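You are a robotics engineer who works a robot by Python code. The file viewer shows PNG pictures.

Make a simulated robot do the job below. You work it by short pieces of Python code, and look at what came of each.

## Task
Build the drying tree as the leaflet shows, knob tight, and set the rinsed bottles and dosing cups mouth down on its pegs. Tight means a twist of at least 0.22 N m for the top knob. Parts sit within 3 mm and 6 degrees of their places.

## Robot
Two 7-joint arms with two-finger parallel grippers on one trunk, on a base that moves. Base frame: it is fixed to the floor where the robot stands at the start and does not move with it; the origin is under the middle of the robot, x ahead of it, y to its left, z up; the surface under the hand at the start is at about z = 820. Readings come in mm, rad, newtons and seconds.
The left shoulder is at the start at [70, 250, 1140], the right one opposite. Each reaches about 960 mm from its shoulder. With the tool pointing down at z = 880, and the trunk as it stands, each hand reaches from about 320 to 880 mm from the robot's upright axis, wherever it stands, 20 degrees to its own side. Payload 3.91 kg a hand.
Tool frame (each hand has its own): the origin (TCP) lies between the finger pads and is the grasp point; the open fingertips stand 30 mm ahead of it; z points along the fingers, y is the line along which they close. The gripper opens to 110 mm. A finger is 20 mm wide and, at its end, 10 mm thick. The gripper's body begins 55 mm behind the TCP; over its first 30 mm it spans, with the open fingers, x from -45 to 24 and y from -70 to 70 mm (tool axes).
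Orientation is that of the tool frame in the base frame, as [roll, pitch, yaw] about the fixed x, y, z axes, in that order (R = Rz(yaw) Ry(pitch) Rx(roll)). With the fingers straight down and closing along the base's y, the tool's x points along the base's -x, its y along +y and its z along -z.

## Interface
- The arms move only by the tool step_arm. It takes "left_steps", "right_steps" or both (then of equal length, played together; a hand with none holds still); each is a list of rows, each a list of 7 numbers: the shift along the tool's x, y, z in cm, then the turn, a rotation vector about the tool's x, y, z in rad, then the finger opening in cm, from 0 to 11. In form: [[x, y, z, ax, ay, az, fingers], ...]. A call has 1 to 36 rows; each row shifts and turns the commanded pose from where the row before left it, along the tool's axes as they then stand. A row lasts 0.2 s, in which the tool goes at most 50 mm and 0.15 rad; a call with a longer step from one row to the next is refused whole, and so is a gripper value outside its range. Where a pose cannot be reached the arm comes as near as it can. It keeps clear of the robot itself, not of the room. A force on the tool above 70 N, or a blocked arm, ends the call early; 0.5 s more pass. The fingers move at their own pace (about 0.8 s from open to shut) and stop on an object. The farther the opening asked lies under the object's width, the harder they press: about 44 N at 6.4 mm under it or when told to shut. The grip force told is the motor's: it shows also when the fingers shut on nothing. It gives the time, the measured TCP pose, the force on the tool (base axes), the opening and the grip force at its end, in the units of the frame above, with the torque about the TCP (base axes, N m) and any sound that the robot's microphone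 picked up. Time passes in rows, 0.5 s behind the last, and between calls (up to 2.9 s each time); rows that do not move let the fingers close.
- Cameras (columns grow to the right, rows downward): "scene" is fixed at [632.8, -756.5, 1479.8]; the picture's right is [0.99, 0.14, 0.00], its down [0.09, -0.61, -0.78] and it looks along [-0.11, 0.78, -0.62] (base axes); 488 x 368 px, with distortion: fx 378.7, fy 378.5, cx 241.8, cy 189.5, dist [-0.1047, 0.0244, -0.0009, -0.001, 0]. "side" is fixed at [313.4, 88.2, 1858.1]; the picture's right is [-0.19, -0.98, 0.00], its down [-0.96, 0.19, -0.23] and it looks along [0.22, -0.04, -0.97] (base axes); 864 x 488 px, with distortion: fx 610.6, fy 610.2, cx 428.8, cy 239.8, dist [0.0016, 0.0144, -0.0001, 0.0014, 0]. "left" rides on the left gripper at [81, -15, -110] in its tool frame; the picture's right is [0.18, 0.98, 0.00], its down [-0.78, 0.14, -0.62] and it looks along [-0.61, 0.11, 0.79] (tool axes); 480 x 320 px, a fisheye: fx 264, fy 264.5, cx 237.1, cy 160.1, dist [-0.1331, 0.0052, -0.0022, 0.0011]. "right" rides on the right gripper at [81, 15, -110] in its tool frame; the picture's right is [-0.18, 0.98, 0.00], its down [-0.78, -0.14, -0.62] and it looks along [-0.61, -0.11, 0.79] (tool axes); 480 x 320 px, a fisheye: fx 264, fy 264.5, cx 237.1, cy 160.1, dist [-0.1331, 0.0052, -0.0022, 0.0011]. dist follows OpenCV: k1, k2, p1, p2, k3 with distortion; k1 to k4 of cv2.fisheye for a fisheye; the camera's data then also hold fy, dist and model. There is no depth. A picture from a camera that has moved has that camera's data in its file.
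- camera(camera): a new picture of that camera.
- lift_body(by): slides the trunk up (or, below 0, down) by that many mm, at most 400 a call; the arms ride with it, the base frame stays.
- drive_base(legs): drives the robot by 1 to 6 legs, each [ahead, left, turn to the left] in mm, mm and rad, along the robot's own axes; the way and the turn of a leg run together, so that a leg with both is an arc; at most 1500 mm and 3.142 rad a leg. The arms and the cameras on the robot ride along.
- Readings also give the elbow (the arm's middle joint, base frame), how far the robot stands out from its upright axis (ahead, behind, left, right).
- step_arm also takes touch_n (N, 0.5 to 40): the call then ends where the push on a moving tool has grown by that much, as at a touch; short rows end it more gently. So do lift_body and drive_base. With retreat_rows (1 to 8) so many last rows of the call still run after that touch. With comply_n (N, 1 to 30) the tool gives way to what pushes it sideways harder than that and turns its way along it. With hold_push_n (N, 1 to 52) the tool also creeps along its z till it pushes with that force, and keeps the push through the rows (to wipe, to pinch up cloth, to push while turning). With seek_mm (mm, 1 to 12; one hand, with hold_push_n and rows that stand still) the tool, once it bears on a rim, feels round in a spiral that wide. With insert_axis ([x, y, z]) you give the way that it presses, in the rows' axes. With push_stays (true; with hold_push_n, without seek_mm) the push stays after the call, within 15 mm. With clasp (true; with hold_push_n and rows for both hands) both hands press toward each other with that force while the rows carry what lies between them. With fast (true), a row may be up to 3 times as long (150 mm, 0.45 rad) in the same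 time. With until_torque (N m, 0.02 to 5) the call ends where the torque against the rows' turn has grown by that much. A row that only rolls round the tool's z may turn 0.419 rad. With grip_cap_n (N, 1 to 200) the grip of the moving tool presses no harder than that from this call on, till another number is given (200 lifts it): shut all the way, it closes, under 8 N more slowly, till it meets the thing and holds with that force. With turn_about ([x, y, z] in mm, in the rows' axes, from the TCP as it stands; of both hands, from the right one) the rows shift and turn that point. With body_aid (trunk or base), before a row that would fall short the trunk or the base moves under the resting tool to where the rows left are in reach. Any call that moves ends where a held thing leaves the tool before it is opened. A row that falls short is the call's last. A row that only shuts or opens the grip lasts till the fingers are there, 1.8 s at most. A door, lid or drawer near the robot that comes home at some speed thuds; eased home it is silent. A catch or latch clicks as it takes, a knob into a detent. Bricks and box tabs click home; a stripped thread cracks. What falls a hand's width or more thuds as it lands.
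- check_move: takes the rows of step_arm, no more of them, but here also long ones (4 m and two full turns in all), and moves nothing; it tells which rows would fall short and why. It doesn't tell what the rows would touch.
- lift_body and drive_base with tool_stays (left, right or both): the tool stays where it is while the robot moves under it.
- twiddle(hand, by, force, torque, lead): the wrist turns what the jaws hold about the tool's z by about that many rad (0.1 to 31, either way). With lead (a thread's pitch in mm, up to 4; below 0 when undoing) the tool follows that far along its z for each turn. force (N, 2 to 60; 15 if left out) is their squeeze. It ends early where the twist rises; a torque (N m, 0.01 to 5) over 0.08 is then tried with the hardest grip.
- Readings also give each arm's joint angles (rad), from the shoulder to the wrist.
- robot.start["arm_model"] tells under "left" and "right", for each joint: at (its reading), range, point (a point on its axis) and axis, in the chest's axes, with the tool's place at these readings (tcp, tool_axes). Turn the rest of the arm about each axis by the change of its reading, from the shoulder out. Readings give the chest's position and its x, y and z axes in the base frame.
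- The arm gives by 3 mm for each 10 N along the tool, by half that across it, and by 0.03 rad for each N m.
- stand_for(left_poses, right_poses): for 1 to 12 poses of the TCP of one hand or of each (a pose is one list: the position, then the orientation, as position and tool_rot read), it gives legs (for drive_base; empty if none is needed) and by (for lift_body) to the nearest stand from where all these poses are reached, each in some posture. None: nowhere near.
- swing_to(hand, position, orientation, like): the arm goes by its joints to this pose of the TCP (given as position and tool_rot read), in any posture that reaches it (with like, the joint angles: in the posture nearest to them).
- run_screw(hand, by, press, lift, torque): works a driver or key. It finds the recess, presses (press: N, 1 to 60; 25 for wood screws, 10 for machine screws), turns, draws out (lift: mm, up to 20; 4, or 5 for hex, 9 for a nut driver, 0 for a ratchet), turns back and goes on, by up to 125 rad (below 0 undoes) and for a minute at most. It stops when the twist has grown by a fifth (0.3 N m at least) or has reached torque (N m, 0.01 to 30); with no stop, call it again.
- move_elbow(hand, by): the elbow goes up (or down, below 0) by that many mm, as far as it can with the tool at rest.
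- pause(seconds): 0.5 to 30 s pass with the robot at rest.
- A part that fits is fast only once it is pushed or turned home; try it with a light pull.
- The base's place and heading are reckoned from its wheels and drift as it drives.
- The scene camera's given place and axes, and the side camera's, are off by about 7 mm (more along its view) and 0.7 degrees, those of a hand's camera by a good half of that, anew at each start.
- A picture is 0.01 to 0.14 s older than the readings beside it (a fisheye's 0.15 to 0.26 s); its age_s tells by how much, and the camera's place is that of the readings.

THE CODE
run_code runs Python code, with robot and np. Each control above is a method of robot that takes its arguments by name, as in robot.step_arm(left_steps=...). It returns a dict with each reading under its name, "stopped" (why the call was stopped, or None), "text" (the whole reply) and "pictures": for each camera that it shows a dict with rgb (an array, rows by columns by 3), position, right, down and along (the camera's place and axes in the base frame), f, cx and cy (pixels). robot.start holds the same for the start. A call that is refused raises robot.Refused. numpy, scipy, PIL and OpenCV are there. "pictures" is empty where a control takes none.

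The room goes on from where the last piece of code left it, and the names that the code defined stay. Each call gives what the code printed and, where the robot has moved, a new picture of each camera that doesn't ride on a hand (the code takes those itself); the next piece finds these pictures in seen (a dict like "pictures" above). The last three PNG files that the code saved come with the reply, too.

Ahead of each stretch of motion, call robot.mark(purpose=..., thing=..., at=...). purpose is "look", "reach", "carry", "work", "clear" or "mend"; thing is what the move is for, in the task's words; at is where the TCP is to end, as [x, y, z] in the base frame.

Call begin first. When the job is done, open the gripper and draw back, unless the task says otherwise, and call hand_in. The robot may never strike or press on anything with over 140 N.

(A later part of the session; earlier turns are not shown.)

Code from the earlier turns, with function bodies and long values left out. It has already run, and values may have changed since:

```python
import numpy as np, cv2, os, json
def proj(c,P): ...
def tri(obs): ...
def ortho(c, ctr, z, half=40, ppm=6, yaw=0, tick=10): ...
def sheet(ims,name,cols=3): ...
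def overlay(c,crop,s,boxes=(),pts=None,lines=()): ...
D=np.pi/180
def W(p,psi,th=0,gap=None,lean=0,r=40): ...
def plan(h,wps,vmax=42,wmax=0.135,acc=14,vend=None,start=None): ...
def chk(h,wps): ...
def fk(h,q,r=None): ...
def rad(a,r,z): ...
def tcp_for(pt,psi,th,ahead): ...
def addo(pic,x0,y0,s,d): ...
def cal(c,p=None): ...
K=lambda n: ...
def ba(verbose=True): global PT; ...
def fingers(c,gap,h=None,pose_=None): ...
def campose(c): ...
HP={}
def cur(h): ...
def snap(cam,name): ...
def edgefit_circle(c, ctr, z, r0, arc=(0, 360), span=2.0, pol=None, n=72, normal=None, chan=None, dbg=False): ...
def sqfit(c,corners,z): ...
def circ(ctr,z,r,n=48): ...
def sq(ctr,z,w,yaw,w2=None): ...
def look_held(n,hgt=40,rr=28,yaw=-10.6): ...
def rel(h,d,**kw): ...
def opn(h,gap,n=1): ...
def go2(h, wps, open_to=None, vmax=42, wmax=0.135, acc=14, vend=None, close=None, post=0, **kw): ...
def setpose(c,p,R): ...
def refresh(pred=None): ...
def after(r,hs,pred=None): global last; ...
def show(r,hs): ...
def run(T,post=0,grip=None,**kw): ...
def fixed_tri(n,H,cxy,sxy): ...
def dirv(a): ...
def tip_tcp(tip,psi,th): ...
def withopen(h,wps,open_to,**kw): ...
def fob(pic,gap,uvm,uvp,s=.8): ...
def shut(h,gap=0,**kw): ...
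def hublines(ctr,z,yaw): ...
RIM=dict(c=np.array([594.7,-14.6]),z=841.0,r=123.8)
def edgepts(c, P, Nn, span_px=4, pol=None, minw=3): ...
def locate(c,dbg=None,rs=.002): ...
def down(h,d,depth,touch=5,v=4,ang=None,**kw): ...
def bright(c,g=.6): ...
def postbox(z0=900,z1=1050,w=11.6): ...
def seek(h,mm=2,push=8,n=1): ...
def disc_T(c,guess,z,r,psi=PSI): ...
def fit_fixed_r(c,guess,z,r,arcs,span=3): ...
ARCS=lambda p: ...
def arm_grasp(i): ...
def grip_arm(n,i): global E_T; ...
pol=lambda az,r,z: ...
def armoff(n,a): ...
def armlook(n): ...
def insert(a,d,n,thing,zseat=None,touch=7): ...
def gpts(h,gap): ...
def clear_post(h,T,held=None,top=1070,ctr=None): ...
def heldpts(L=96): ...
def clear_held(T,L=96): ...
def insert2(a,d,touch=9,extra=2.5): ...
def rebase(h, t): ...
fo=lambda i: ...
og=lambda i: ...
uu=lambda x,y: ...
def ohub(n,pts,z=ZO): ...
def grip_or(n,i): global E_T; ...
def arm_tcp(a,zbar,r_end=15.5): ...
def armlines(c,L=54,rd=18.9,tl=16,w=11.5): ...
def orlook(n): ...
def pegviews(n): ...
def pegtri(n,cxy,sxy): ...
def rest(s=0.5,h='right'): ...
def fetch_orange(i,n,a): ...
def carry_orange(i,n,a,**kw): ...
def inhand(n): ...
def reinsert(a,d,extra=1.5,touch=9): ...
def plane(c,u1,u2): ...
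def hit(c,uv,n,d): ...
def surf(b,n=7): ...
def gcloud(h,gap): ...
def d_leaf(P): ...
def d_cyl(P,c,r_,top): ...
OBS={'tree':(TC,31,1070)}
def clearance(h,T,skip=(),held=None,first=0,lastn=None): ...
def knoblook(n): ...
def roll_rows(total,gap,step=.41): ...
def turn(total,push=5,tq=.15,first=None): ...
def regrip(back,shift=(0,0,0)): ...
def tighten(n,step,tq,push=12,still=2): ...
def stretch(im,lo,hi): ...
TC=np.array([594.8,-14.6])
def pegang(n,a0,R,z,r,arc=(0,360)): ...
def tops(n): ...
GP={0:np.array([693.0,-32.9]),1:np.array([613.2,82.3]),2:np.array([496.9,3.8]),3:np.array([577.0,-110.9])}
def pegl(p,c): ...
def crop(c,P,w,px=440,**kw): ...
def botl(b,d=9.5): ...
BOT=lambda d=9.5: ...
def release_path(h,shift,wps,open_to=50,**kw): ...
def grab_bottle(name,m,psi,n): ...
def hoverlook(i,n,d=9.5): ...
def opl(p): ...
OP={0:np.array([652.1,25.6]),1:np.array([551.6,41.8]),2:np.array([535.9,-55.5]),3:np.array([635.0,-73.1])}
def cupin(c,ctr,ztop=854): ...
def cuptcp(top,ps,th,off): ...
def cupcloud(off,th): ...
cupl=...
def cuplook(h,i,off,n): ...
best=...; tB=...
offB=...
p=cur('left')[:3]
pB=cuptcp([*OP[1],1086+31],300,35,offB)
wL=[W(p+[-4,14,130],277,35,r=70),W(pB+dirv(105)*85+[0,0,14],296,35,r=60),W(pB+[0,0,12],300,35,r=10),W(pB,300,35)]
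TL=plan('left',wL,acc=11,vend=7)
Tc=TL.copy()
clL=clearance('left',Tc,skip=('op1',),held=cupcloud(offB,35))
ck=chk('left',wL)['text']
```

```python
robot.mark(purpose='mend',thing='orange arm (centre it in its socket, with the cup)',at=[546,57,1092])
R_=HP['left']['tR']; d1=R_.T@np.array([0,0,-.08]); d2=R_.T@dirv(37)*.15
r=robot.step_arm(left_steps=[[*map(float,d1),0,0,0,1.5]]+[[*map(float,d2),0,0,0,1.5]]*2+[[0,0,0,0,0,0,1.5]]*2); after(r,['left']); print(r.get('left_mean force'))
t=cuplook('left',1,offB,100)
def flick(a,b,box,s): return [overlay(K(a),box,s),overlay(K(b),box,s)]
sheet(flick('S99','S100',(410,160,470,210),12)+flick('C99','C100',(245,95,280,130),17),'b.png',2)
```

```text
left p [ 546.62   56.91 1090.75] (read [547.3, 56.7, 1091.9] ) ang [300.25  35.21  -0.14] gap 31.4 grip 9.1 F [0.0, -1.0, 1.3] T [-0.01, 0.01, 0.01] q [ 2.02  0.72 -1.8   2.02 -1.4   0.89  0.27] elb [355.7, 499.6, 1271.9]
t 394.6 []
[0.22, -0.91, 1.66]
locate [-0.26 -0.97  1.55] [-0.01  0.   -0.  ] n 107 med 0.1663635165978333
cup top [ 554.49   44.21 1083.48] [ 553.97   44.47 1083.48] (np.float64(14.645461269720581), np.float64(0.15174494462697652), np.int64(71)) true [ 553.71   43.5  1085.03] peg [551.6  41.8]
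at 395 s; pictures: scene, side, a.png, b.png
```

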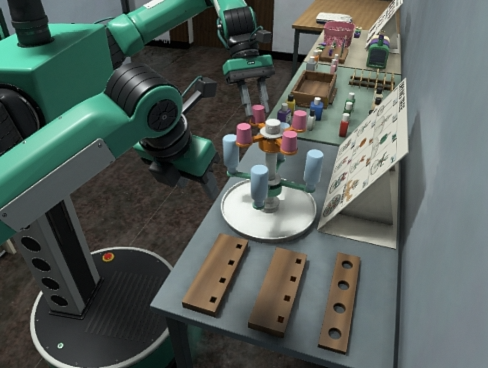

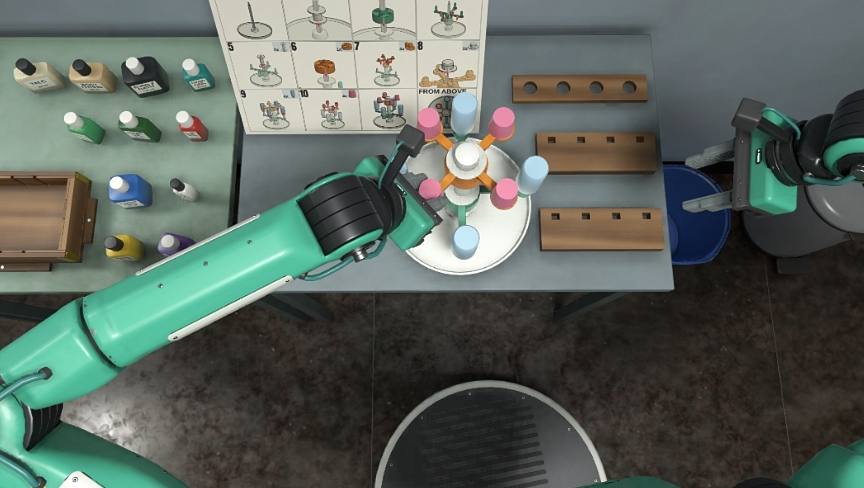

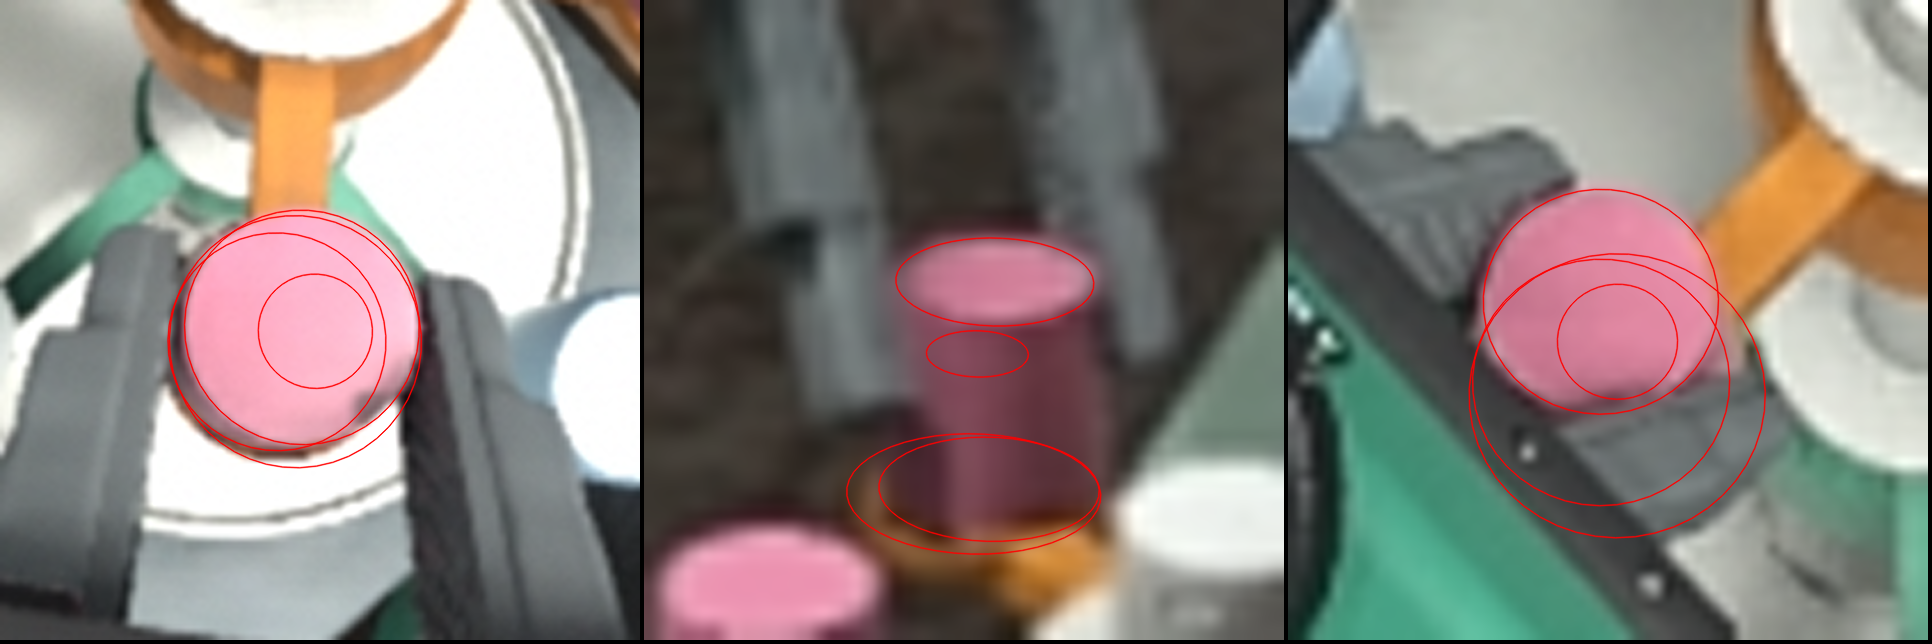

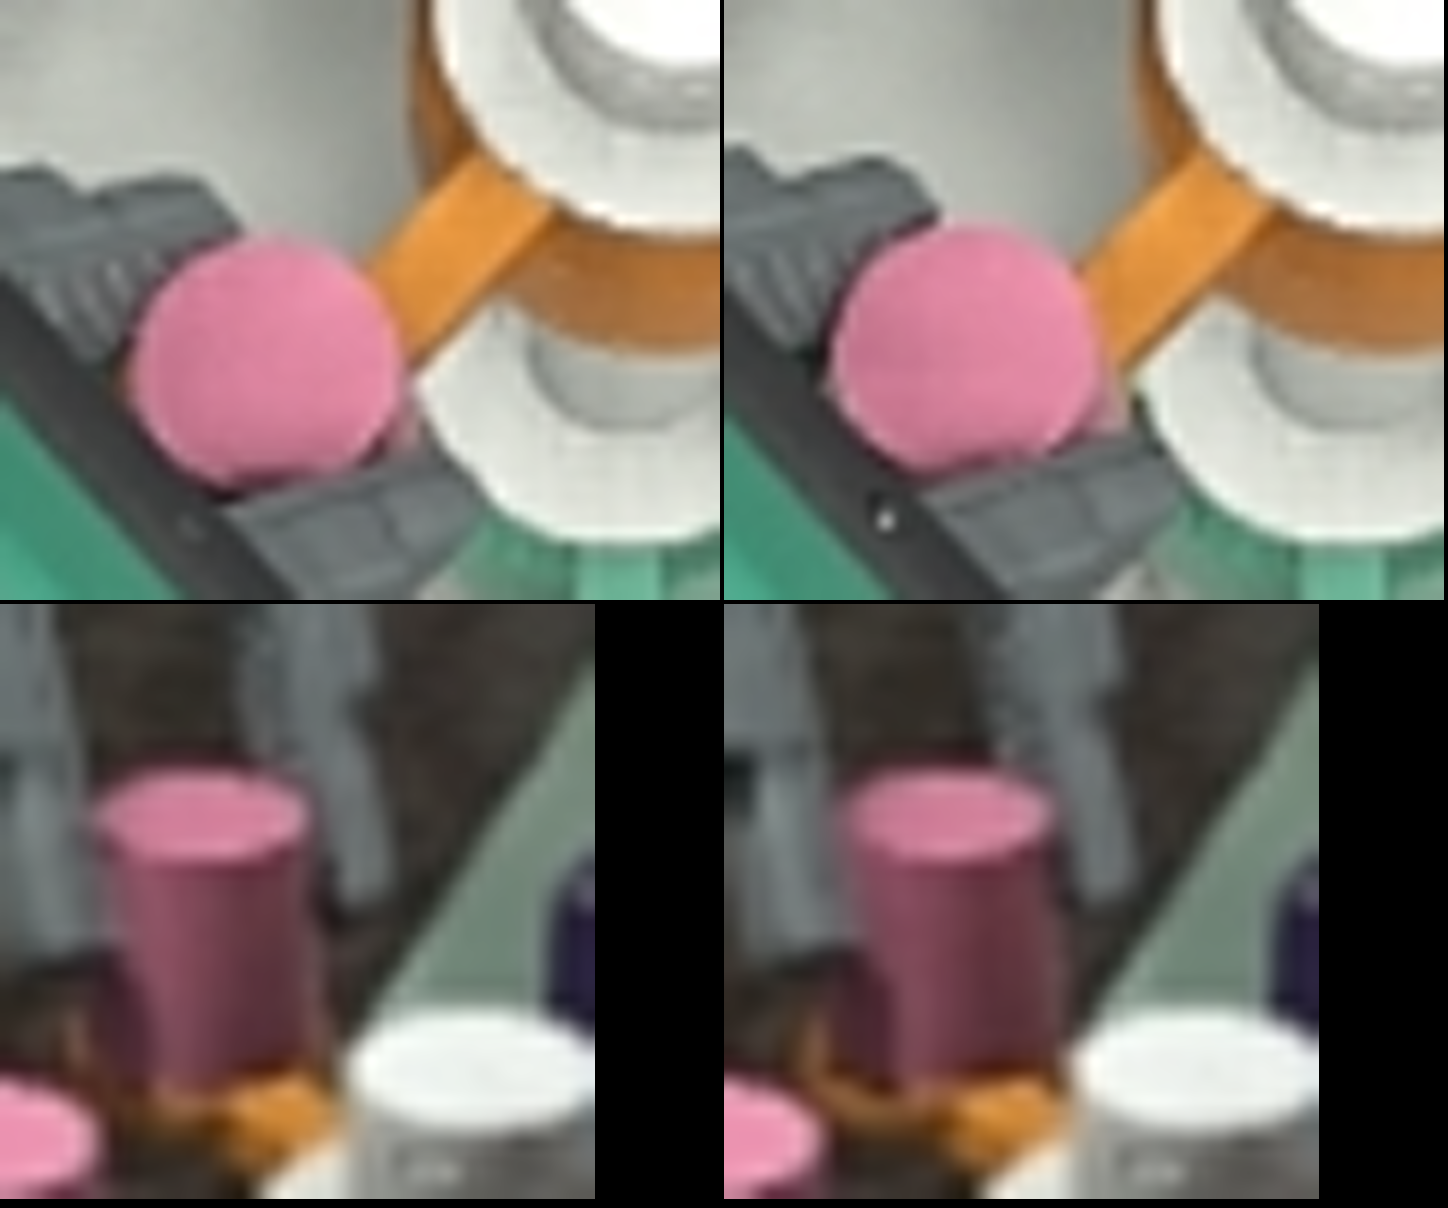

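```python
ims=[]
for n in ('L99','L100'):
    l=K(n); t0=l['tp']+l['tR']@offB; e=edgefit_circle(l,t0,t0[2],14.5,span=3)
    zz=t0[2]-34.5
    im=bright({'rgb':ortho(l,e[0],zz,half=40,ppm=11,yaw=-53*D,tick=0)},.6)['rgb'].copy()
    for rr in (16.5,19): cv2.circle(im,(440,440),int(rr*11),(255,0,0),1)
    cv2.line(im,(440,0),(440,880),(255,0,0),1); ims.append(im)
sheet(ims,'a.png',2)
ims=[]
for n in ('S97','S100'):
    im=ortho(K(n),TC+dirv(127)[:2]*50,1052,half=40,ppm=11,yaw=-53*D,tick=0); cv2.line(im,(440,0),(440,880),(255,0,0),1); ims.append(im)
sheet(ims,'b.png',2)
```

```text
at 395 s; pictures: a.png, b.png
```

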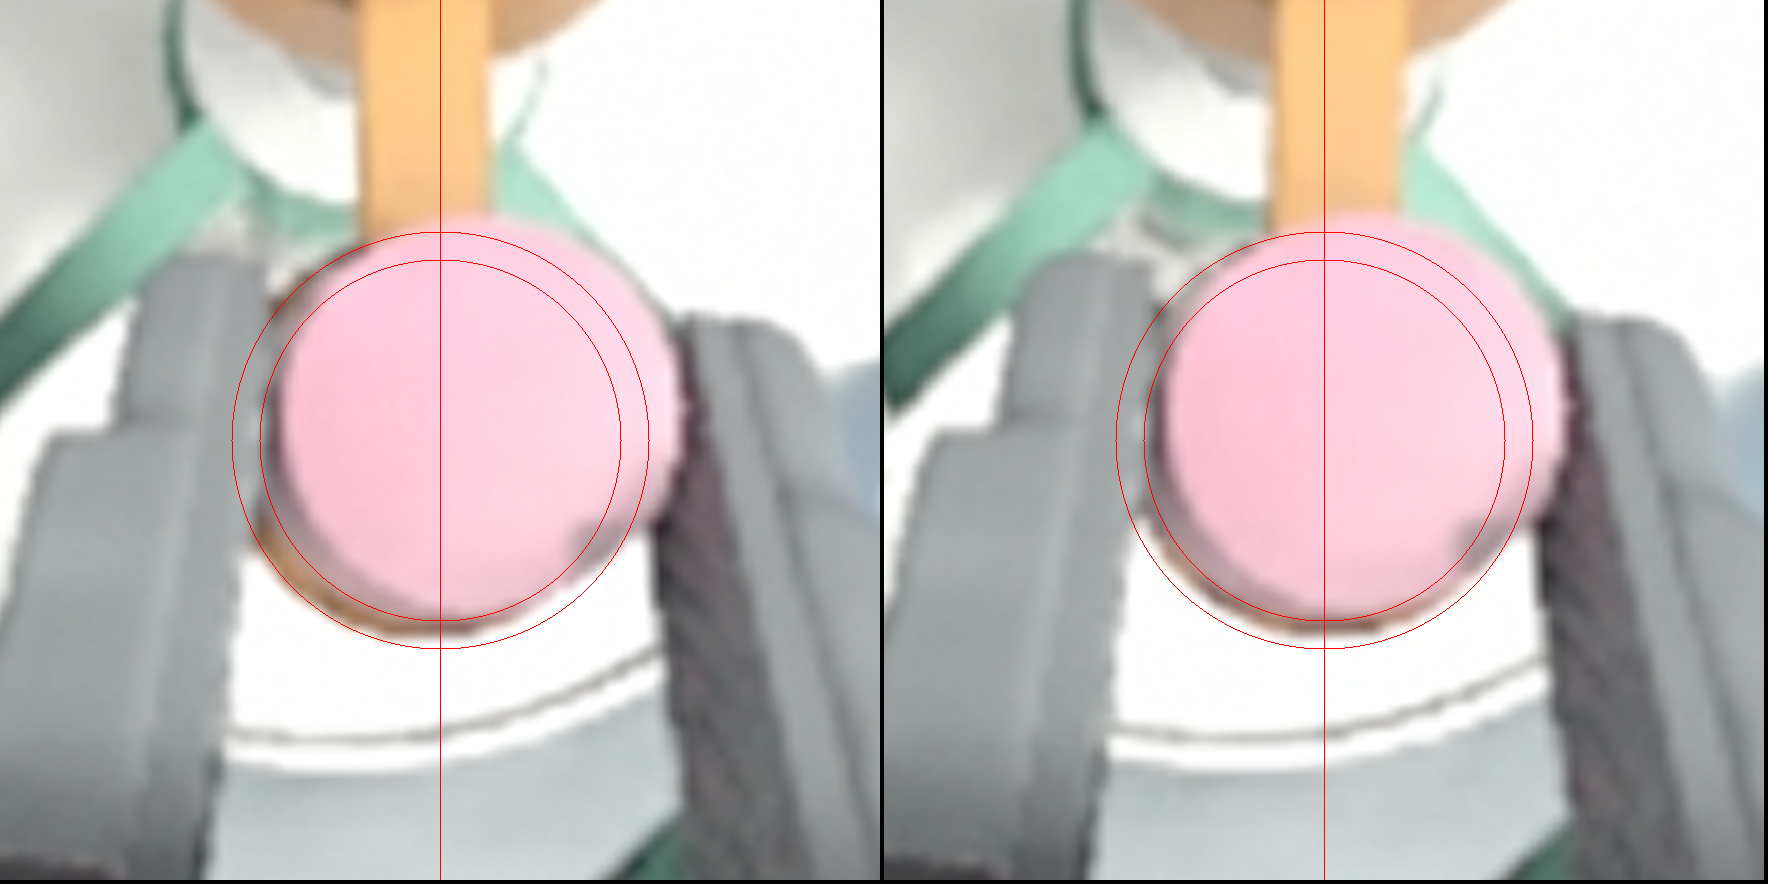

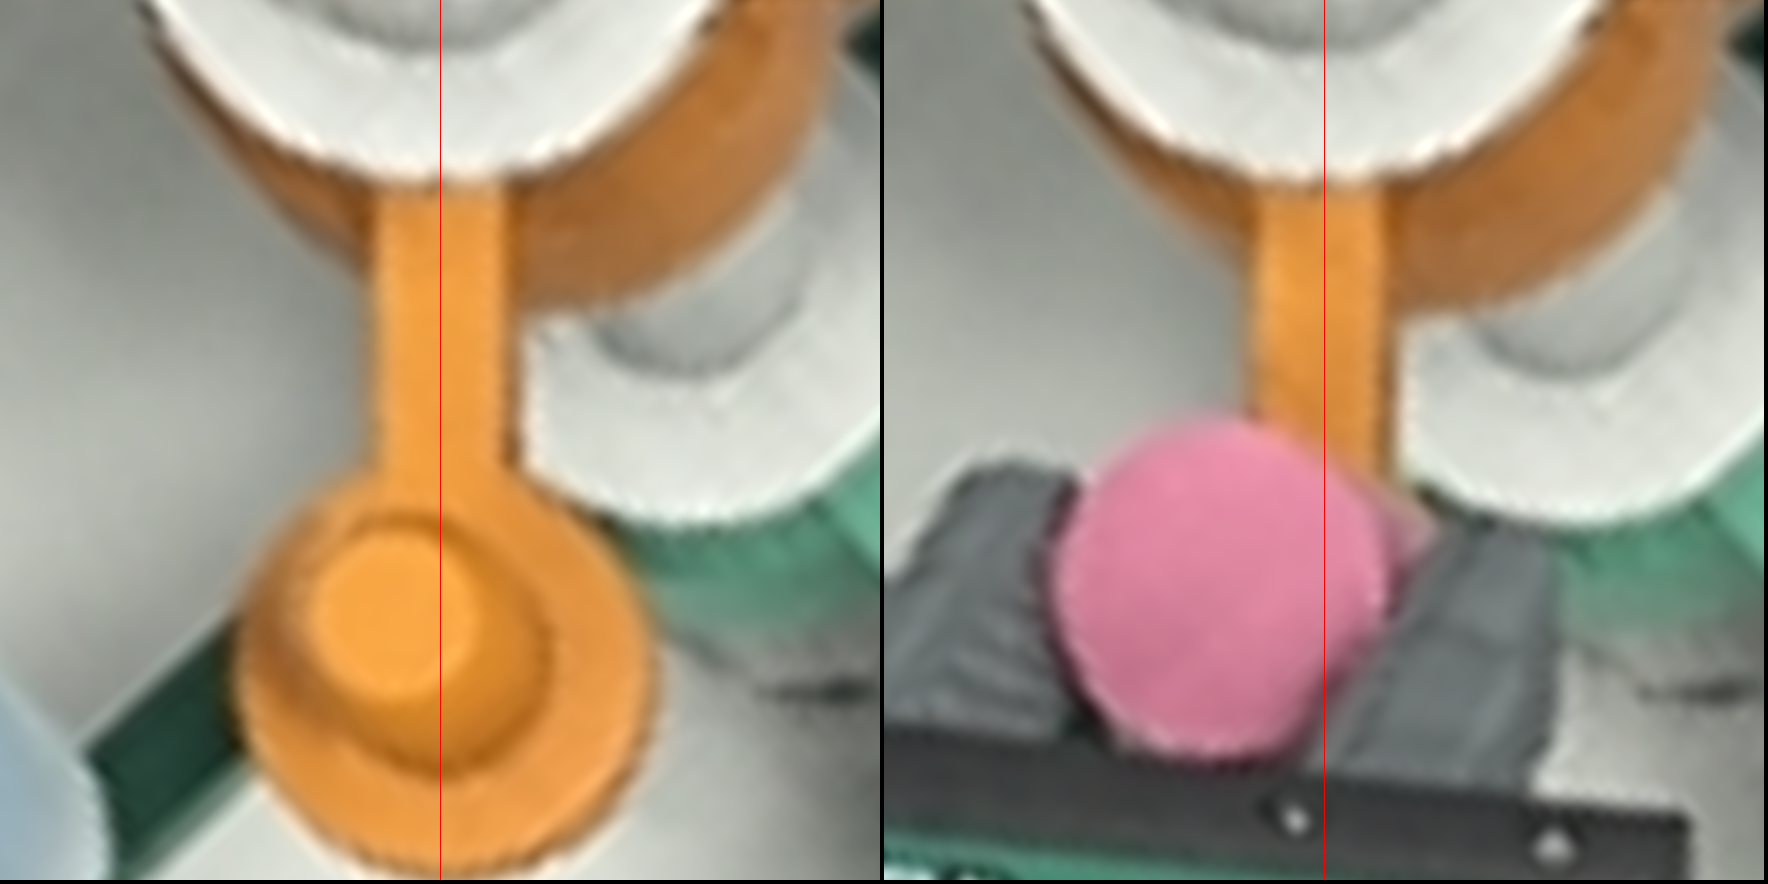

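```python
p=cur('left')[:3]; OBS['op1']=(np.r_[553.7,44,0],16.5,1087)
wL=[W(p+[0,0,36]+dirv(120)*26,300,35,46,r=30),W([490,270,1140],300,32,50)]
TL=release_path('left',np.zeros(3),wL,open_to=46,vend=8); clL=clearance('left',TL,first=2,skip=('op1','od1')); ck=chk('left',wL)['text']; print(len(TL),clL,ck)
if min(clL.values())>10 and 'every' in ck:
    robot.mark(purpose='clear',thing='fourth dosing cup',at=[490,270,1140])
    r=run({'left':TL},post=2)
    snap('left','L101'); snap('right','R101'); snap('side','S101'); snap('scene','C101'); s=K('S101'); sc=K('C101')
    def tri_circle(g,z,r_):
        # top centre from both fixed cameras
        a=edgefit_circle(s,g,z,r_,span=3); b=edgefit_circle(sc,g,z,r_,span=3)
        return tri([(s,proj(s,np.r_[a[0],z][None])[0]),(sc,proj(sc,np.r_[b[0],z][None])[0])])[0]
    for i in range(4):
        t=tri_circle(OP[i]+([2,2] if i==1 else 0),1086.5,14.5); v=t[:2]-TC; print('cup',i,t,np.hypot(*v),np.arctan2(v[1],v[0])/D%360)
    for i in range(4):
        t=tri_circle(GP[i]+2*dirv(-10.5+90*i)[:2],1020.5,17.3); v=t[:2]-TC; print('bottle',i,t,np.hypot(*v),np.arctan2(v[1],v[0])/D%360)
    print('knob',tri_circle(TC,1082,15)); print('tray',edgefit_circle(s,RIM['c'],RIM['z'],RIM['r'],span=2,pol=-1)[:3],RIM)
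    sheet([overlay(s,(370,80,560,285),4.5),overlay(bright(sc,.8),(205,90,340,250),6)],'a.png',2)
    sheet([overlay(K('L101'),(0,0,480,320),2),overlay(K('R101'),(0,0,480,320),2)],'b.png',2)
    sheet([K('S0')['rgb'],s['rgb'],K('C0')['rgb'],sc['rgb']],'c.png',2)
```

```text
13 {'tree': 34.9, 'gp2': 43.7, 'gp1': 43.8, 'knob': 46.0, 'op0': 52.1} every row is in reach
rows 14
left p [ 489.15  269.95 1140.81] (read [490.3, 270.5, 1141.0] ) ang [299.91  31.91   0.03] gap 50.2 grip 0.0 F [0.3, -1.0, 0.0] T [-0.04, 0.0, -0.02] q [ 2.12  1.25 -1.72  2.11 -1.14  1.25 -0.17] elb [194.7, 624.3, 1211.9]
t 398.5 []
 err [-0.85 -0.05  0.81 -0.09 -0.09  0.03]
cup 0 [ 652.85   26.91 1087.06] 71.36311077651355 35.56348831619488
cup 1 [ 553.99   43.01 1086.36] 70.59386970191781 125.31247144714953
cup 2 [ 534.82  -55.27 1086.91] 72.46855964653653 214.14231650515708
cup 3 [ 634.37  -72.51 1087.31] 70.13448999075433 304.3474734172497
bottle 0 [ 694.88  -35.26 1021.39] 102.18778730982649 348.3368151178443
bottle 1 [ 615.35   84.7  1020.24] 101.40350550029062 78.30942640008836
bottle 2 [ 494.71    2.61 1021.45] 101.5584362322754 170.2450666494346
bottle 3 [ 577.7  -115.59 1021.29] 102.42944963102157 260.3882786085559
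knob [ 594.22  -14.63 1080.38]
tray (array([594.57, -14.6 ]), np.float64(123.75457347979433), np.float64(0.11515051473152482)) {'c': array([594.7, -14.6]), 'z': 841.0, 'r': 123.8}
at 399 s; pictures: scene, side, a.png, b.png, c.png
```

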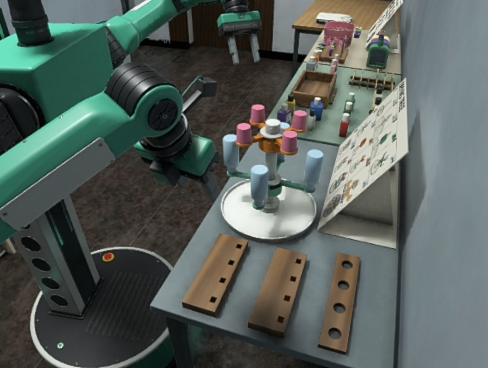

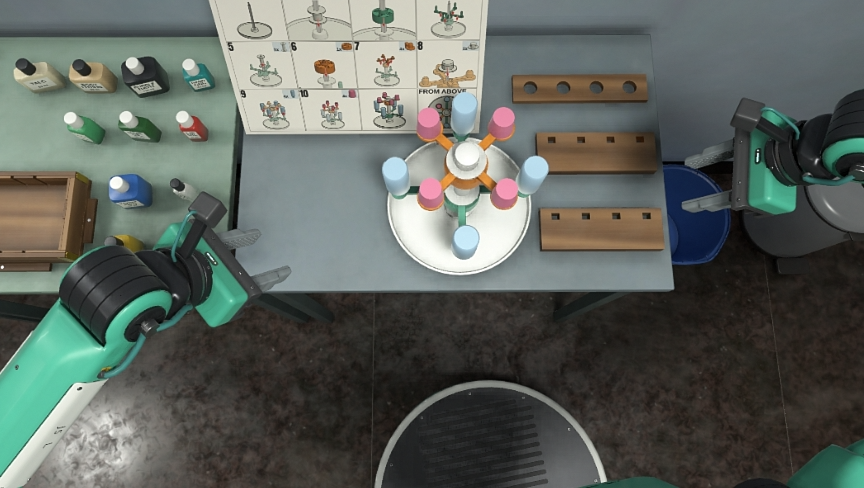

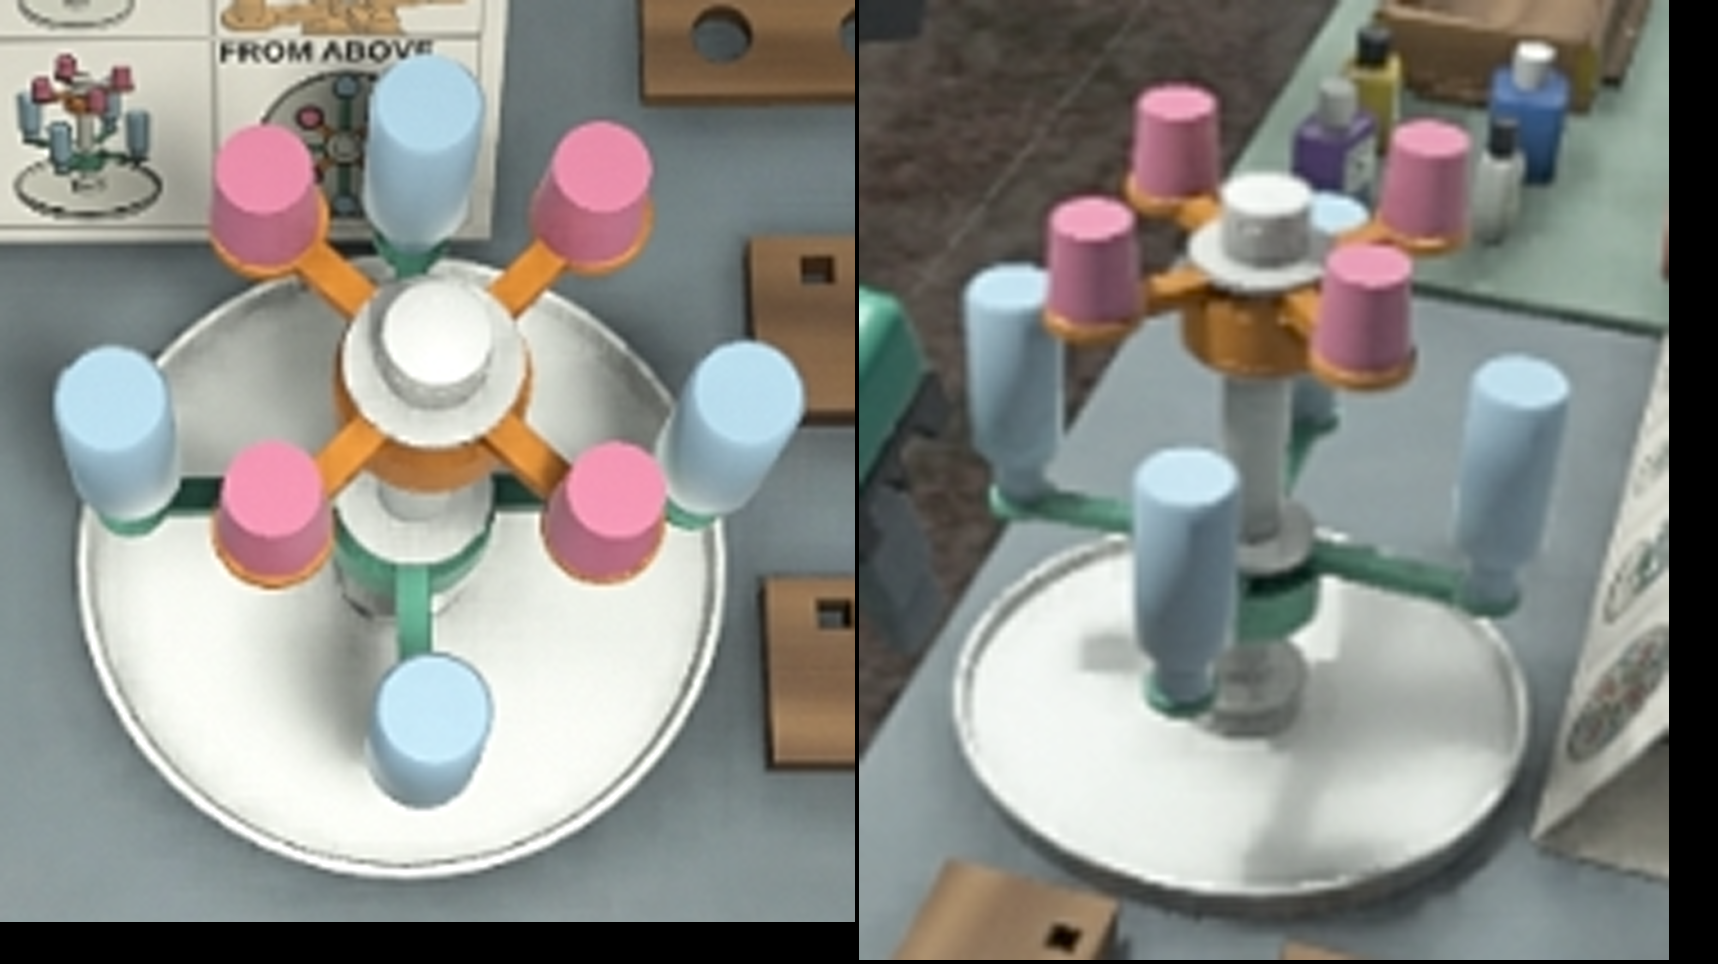

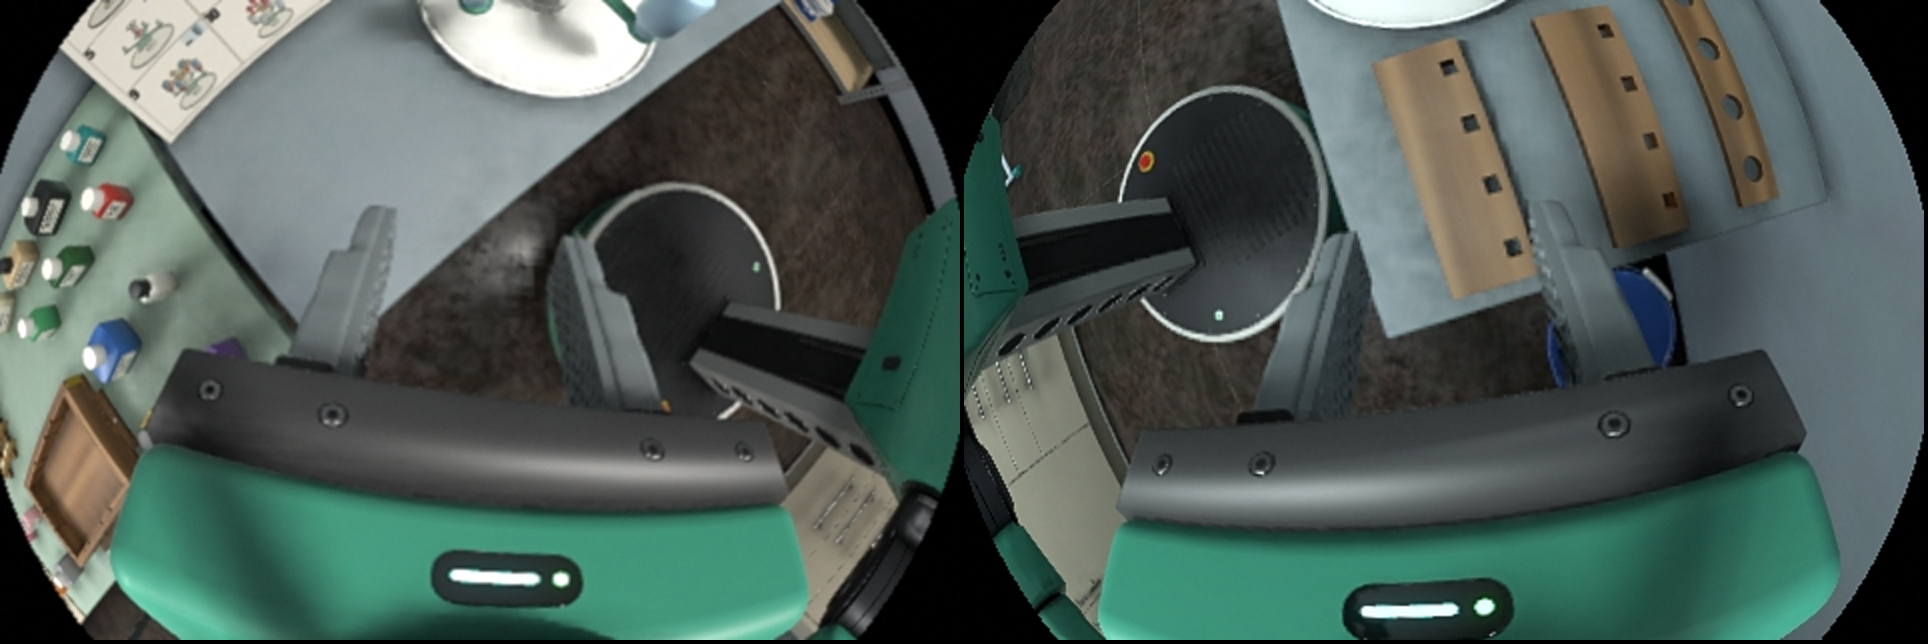

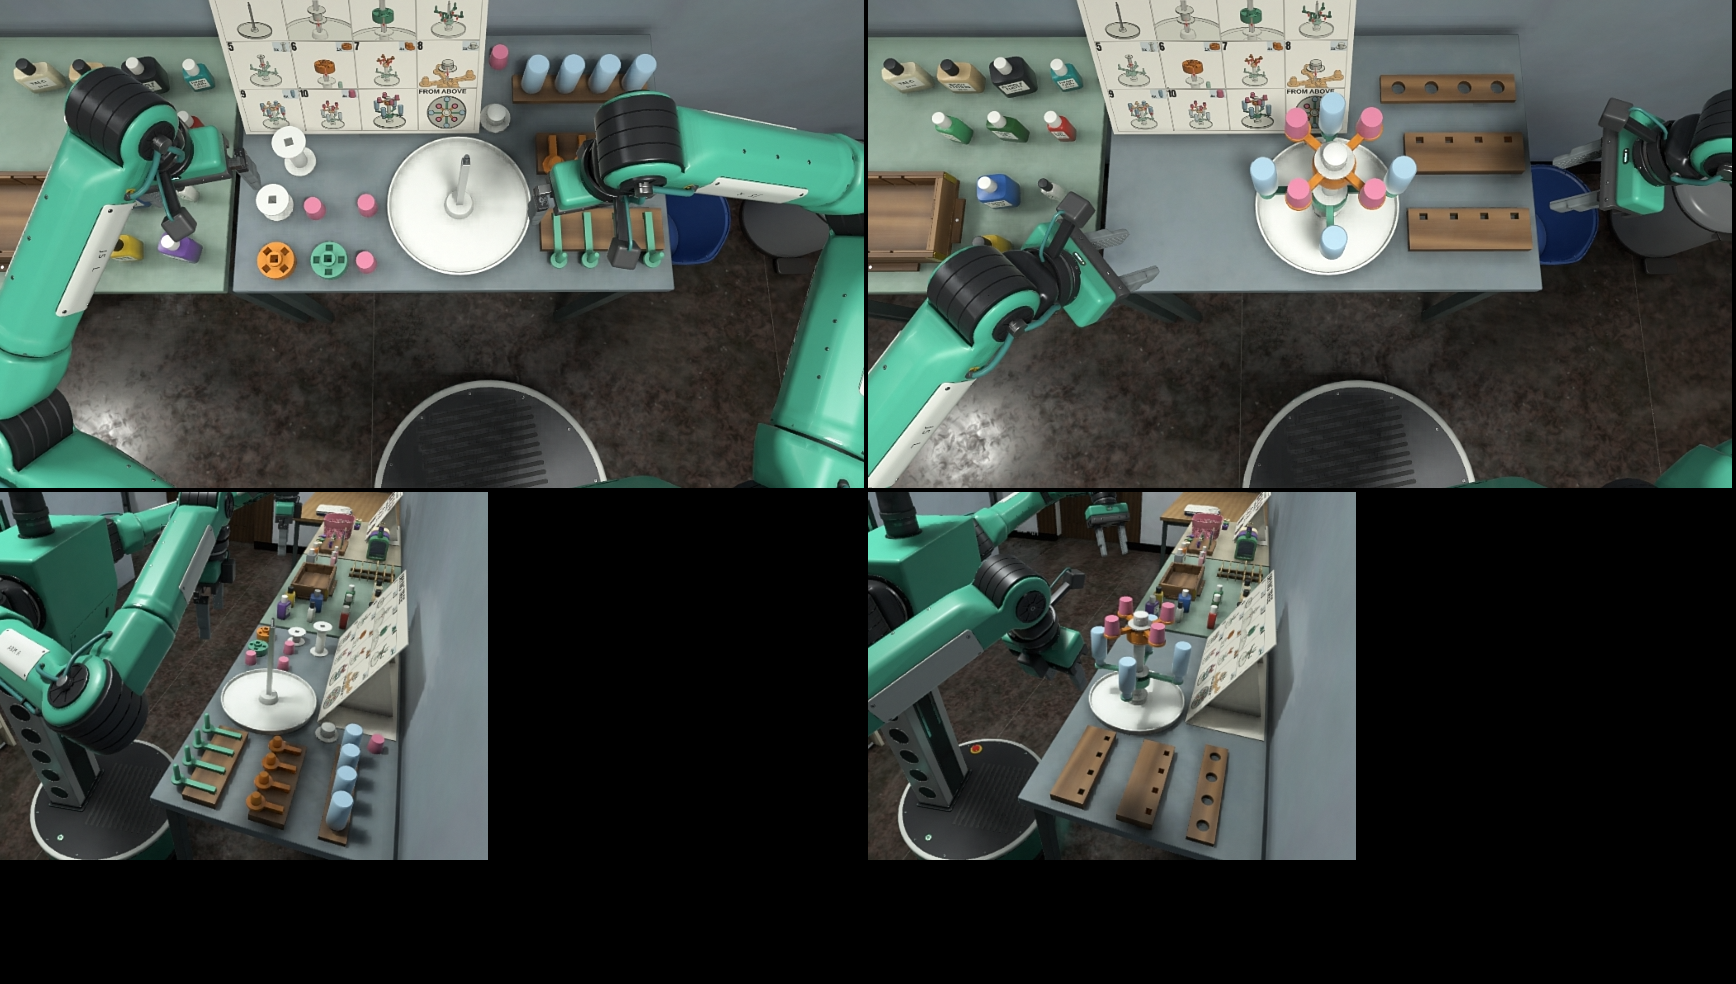

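Request:
hand_in()

```text
Handed in.
```

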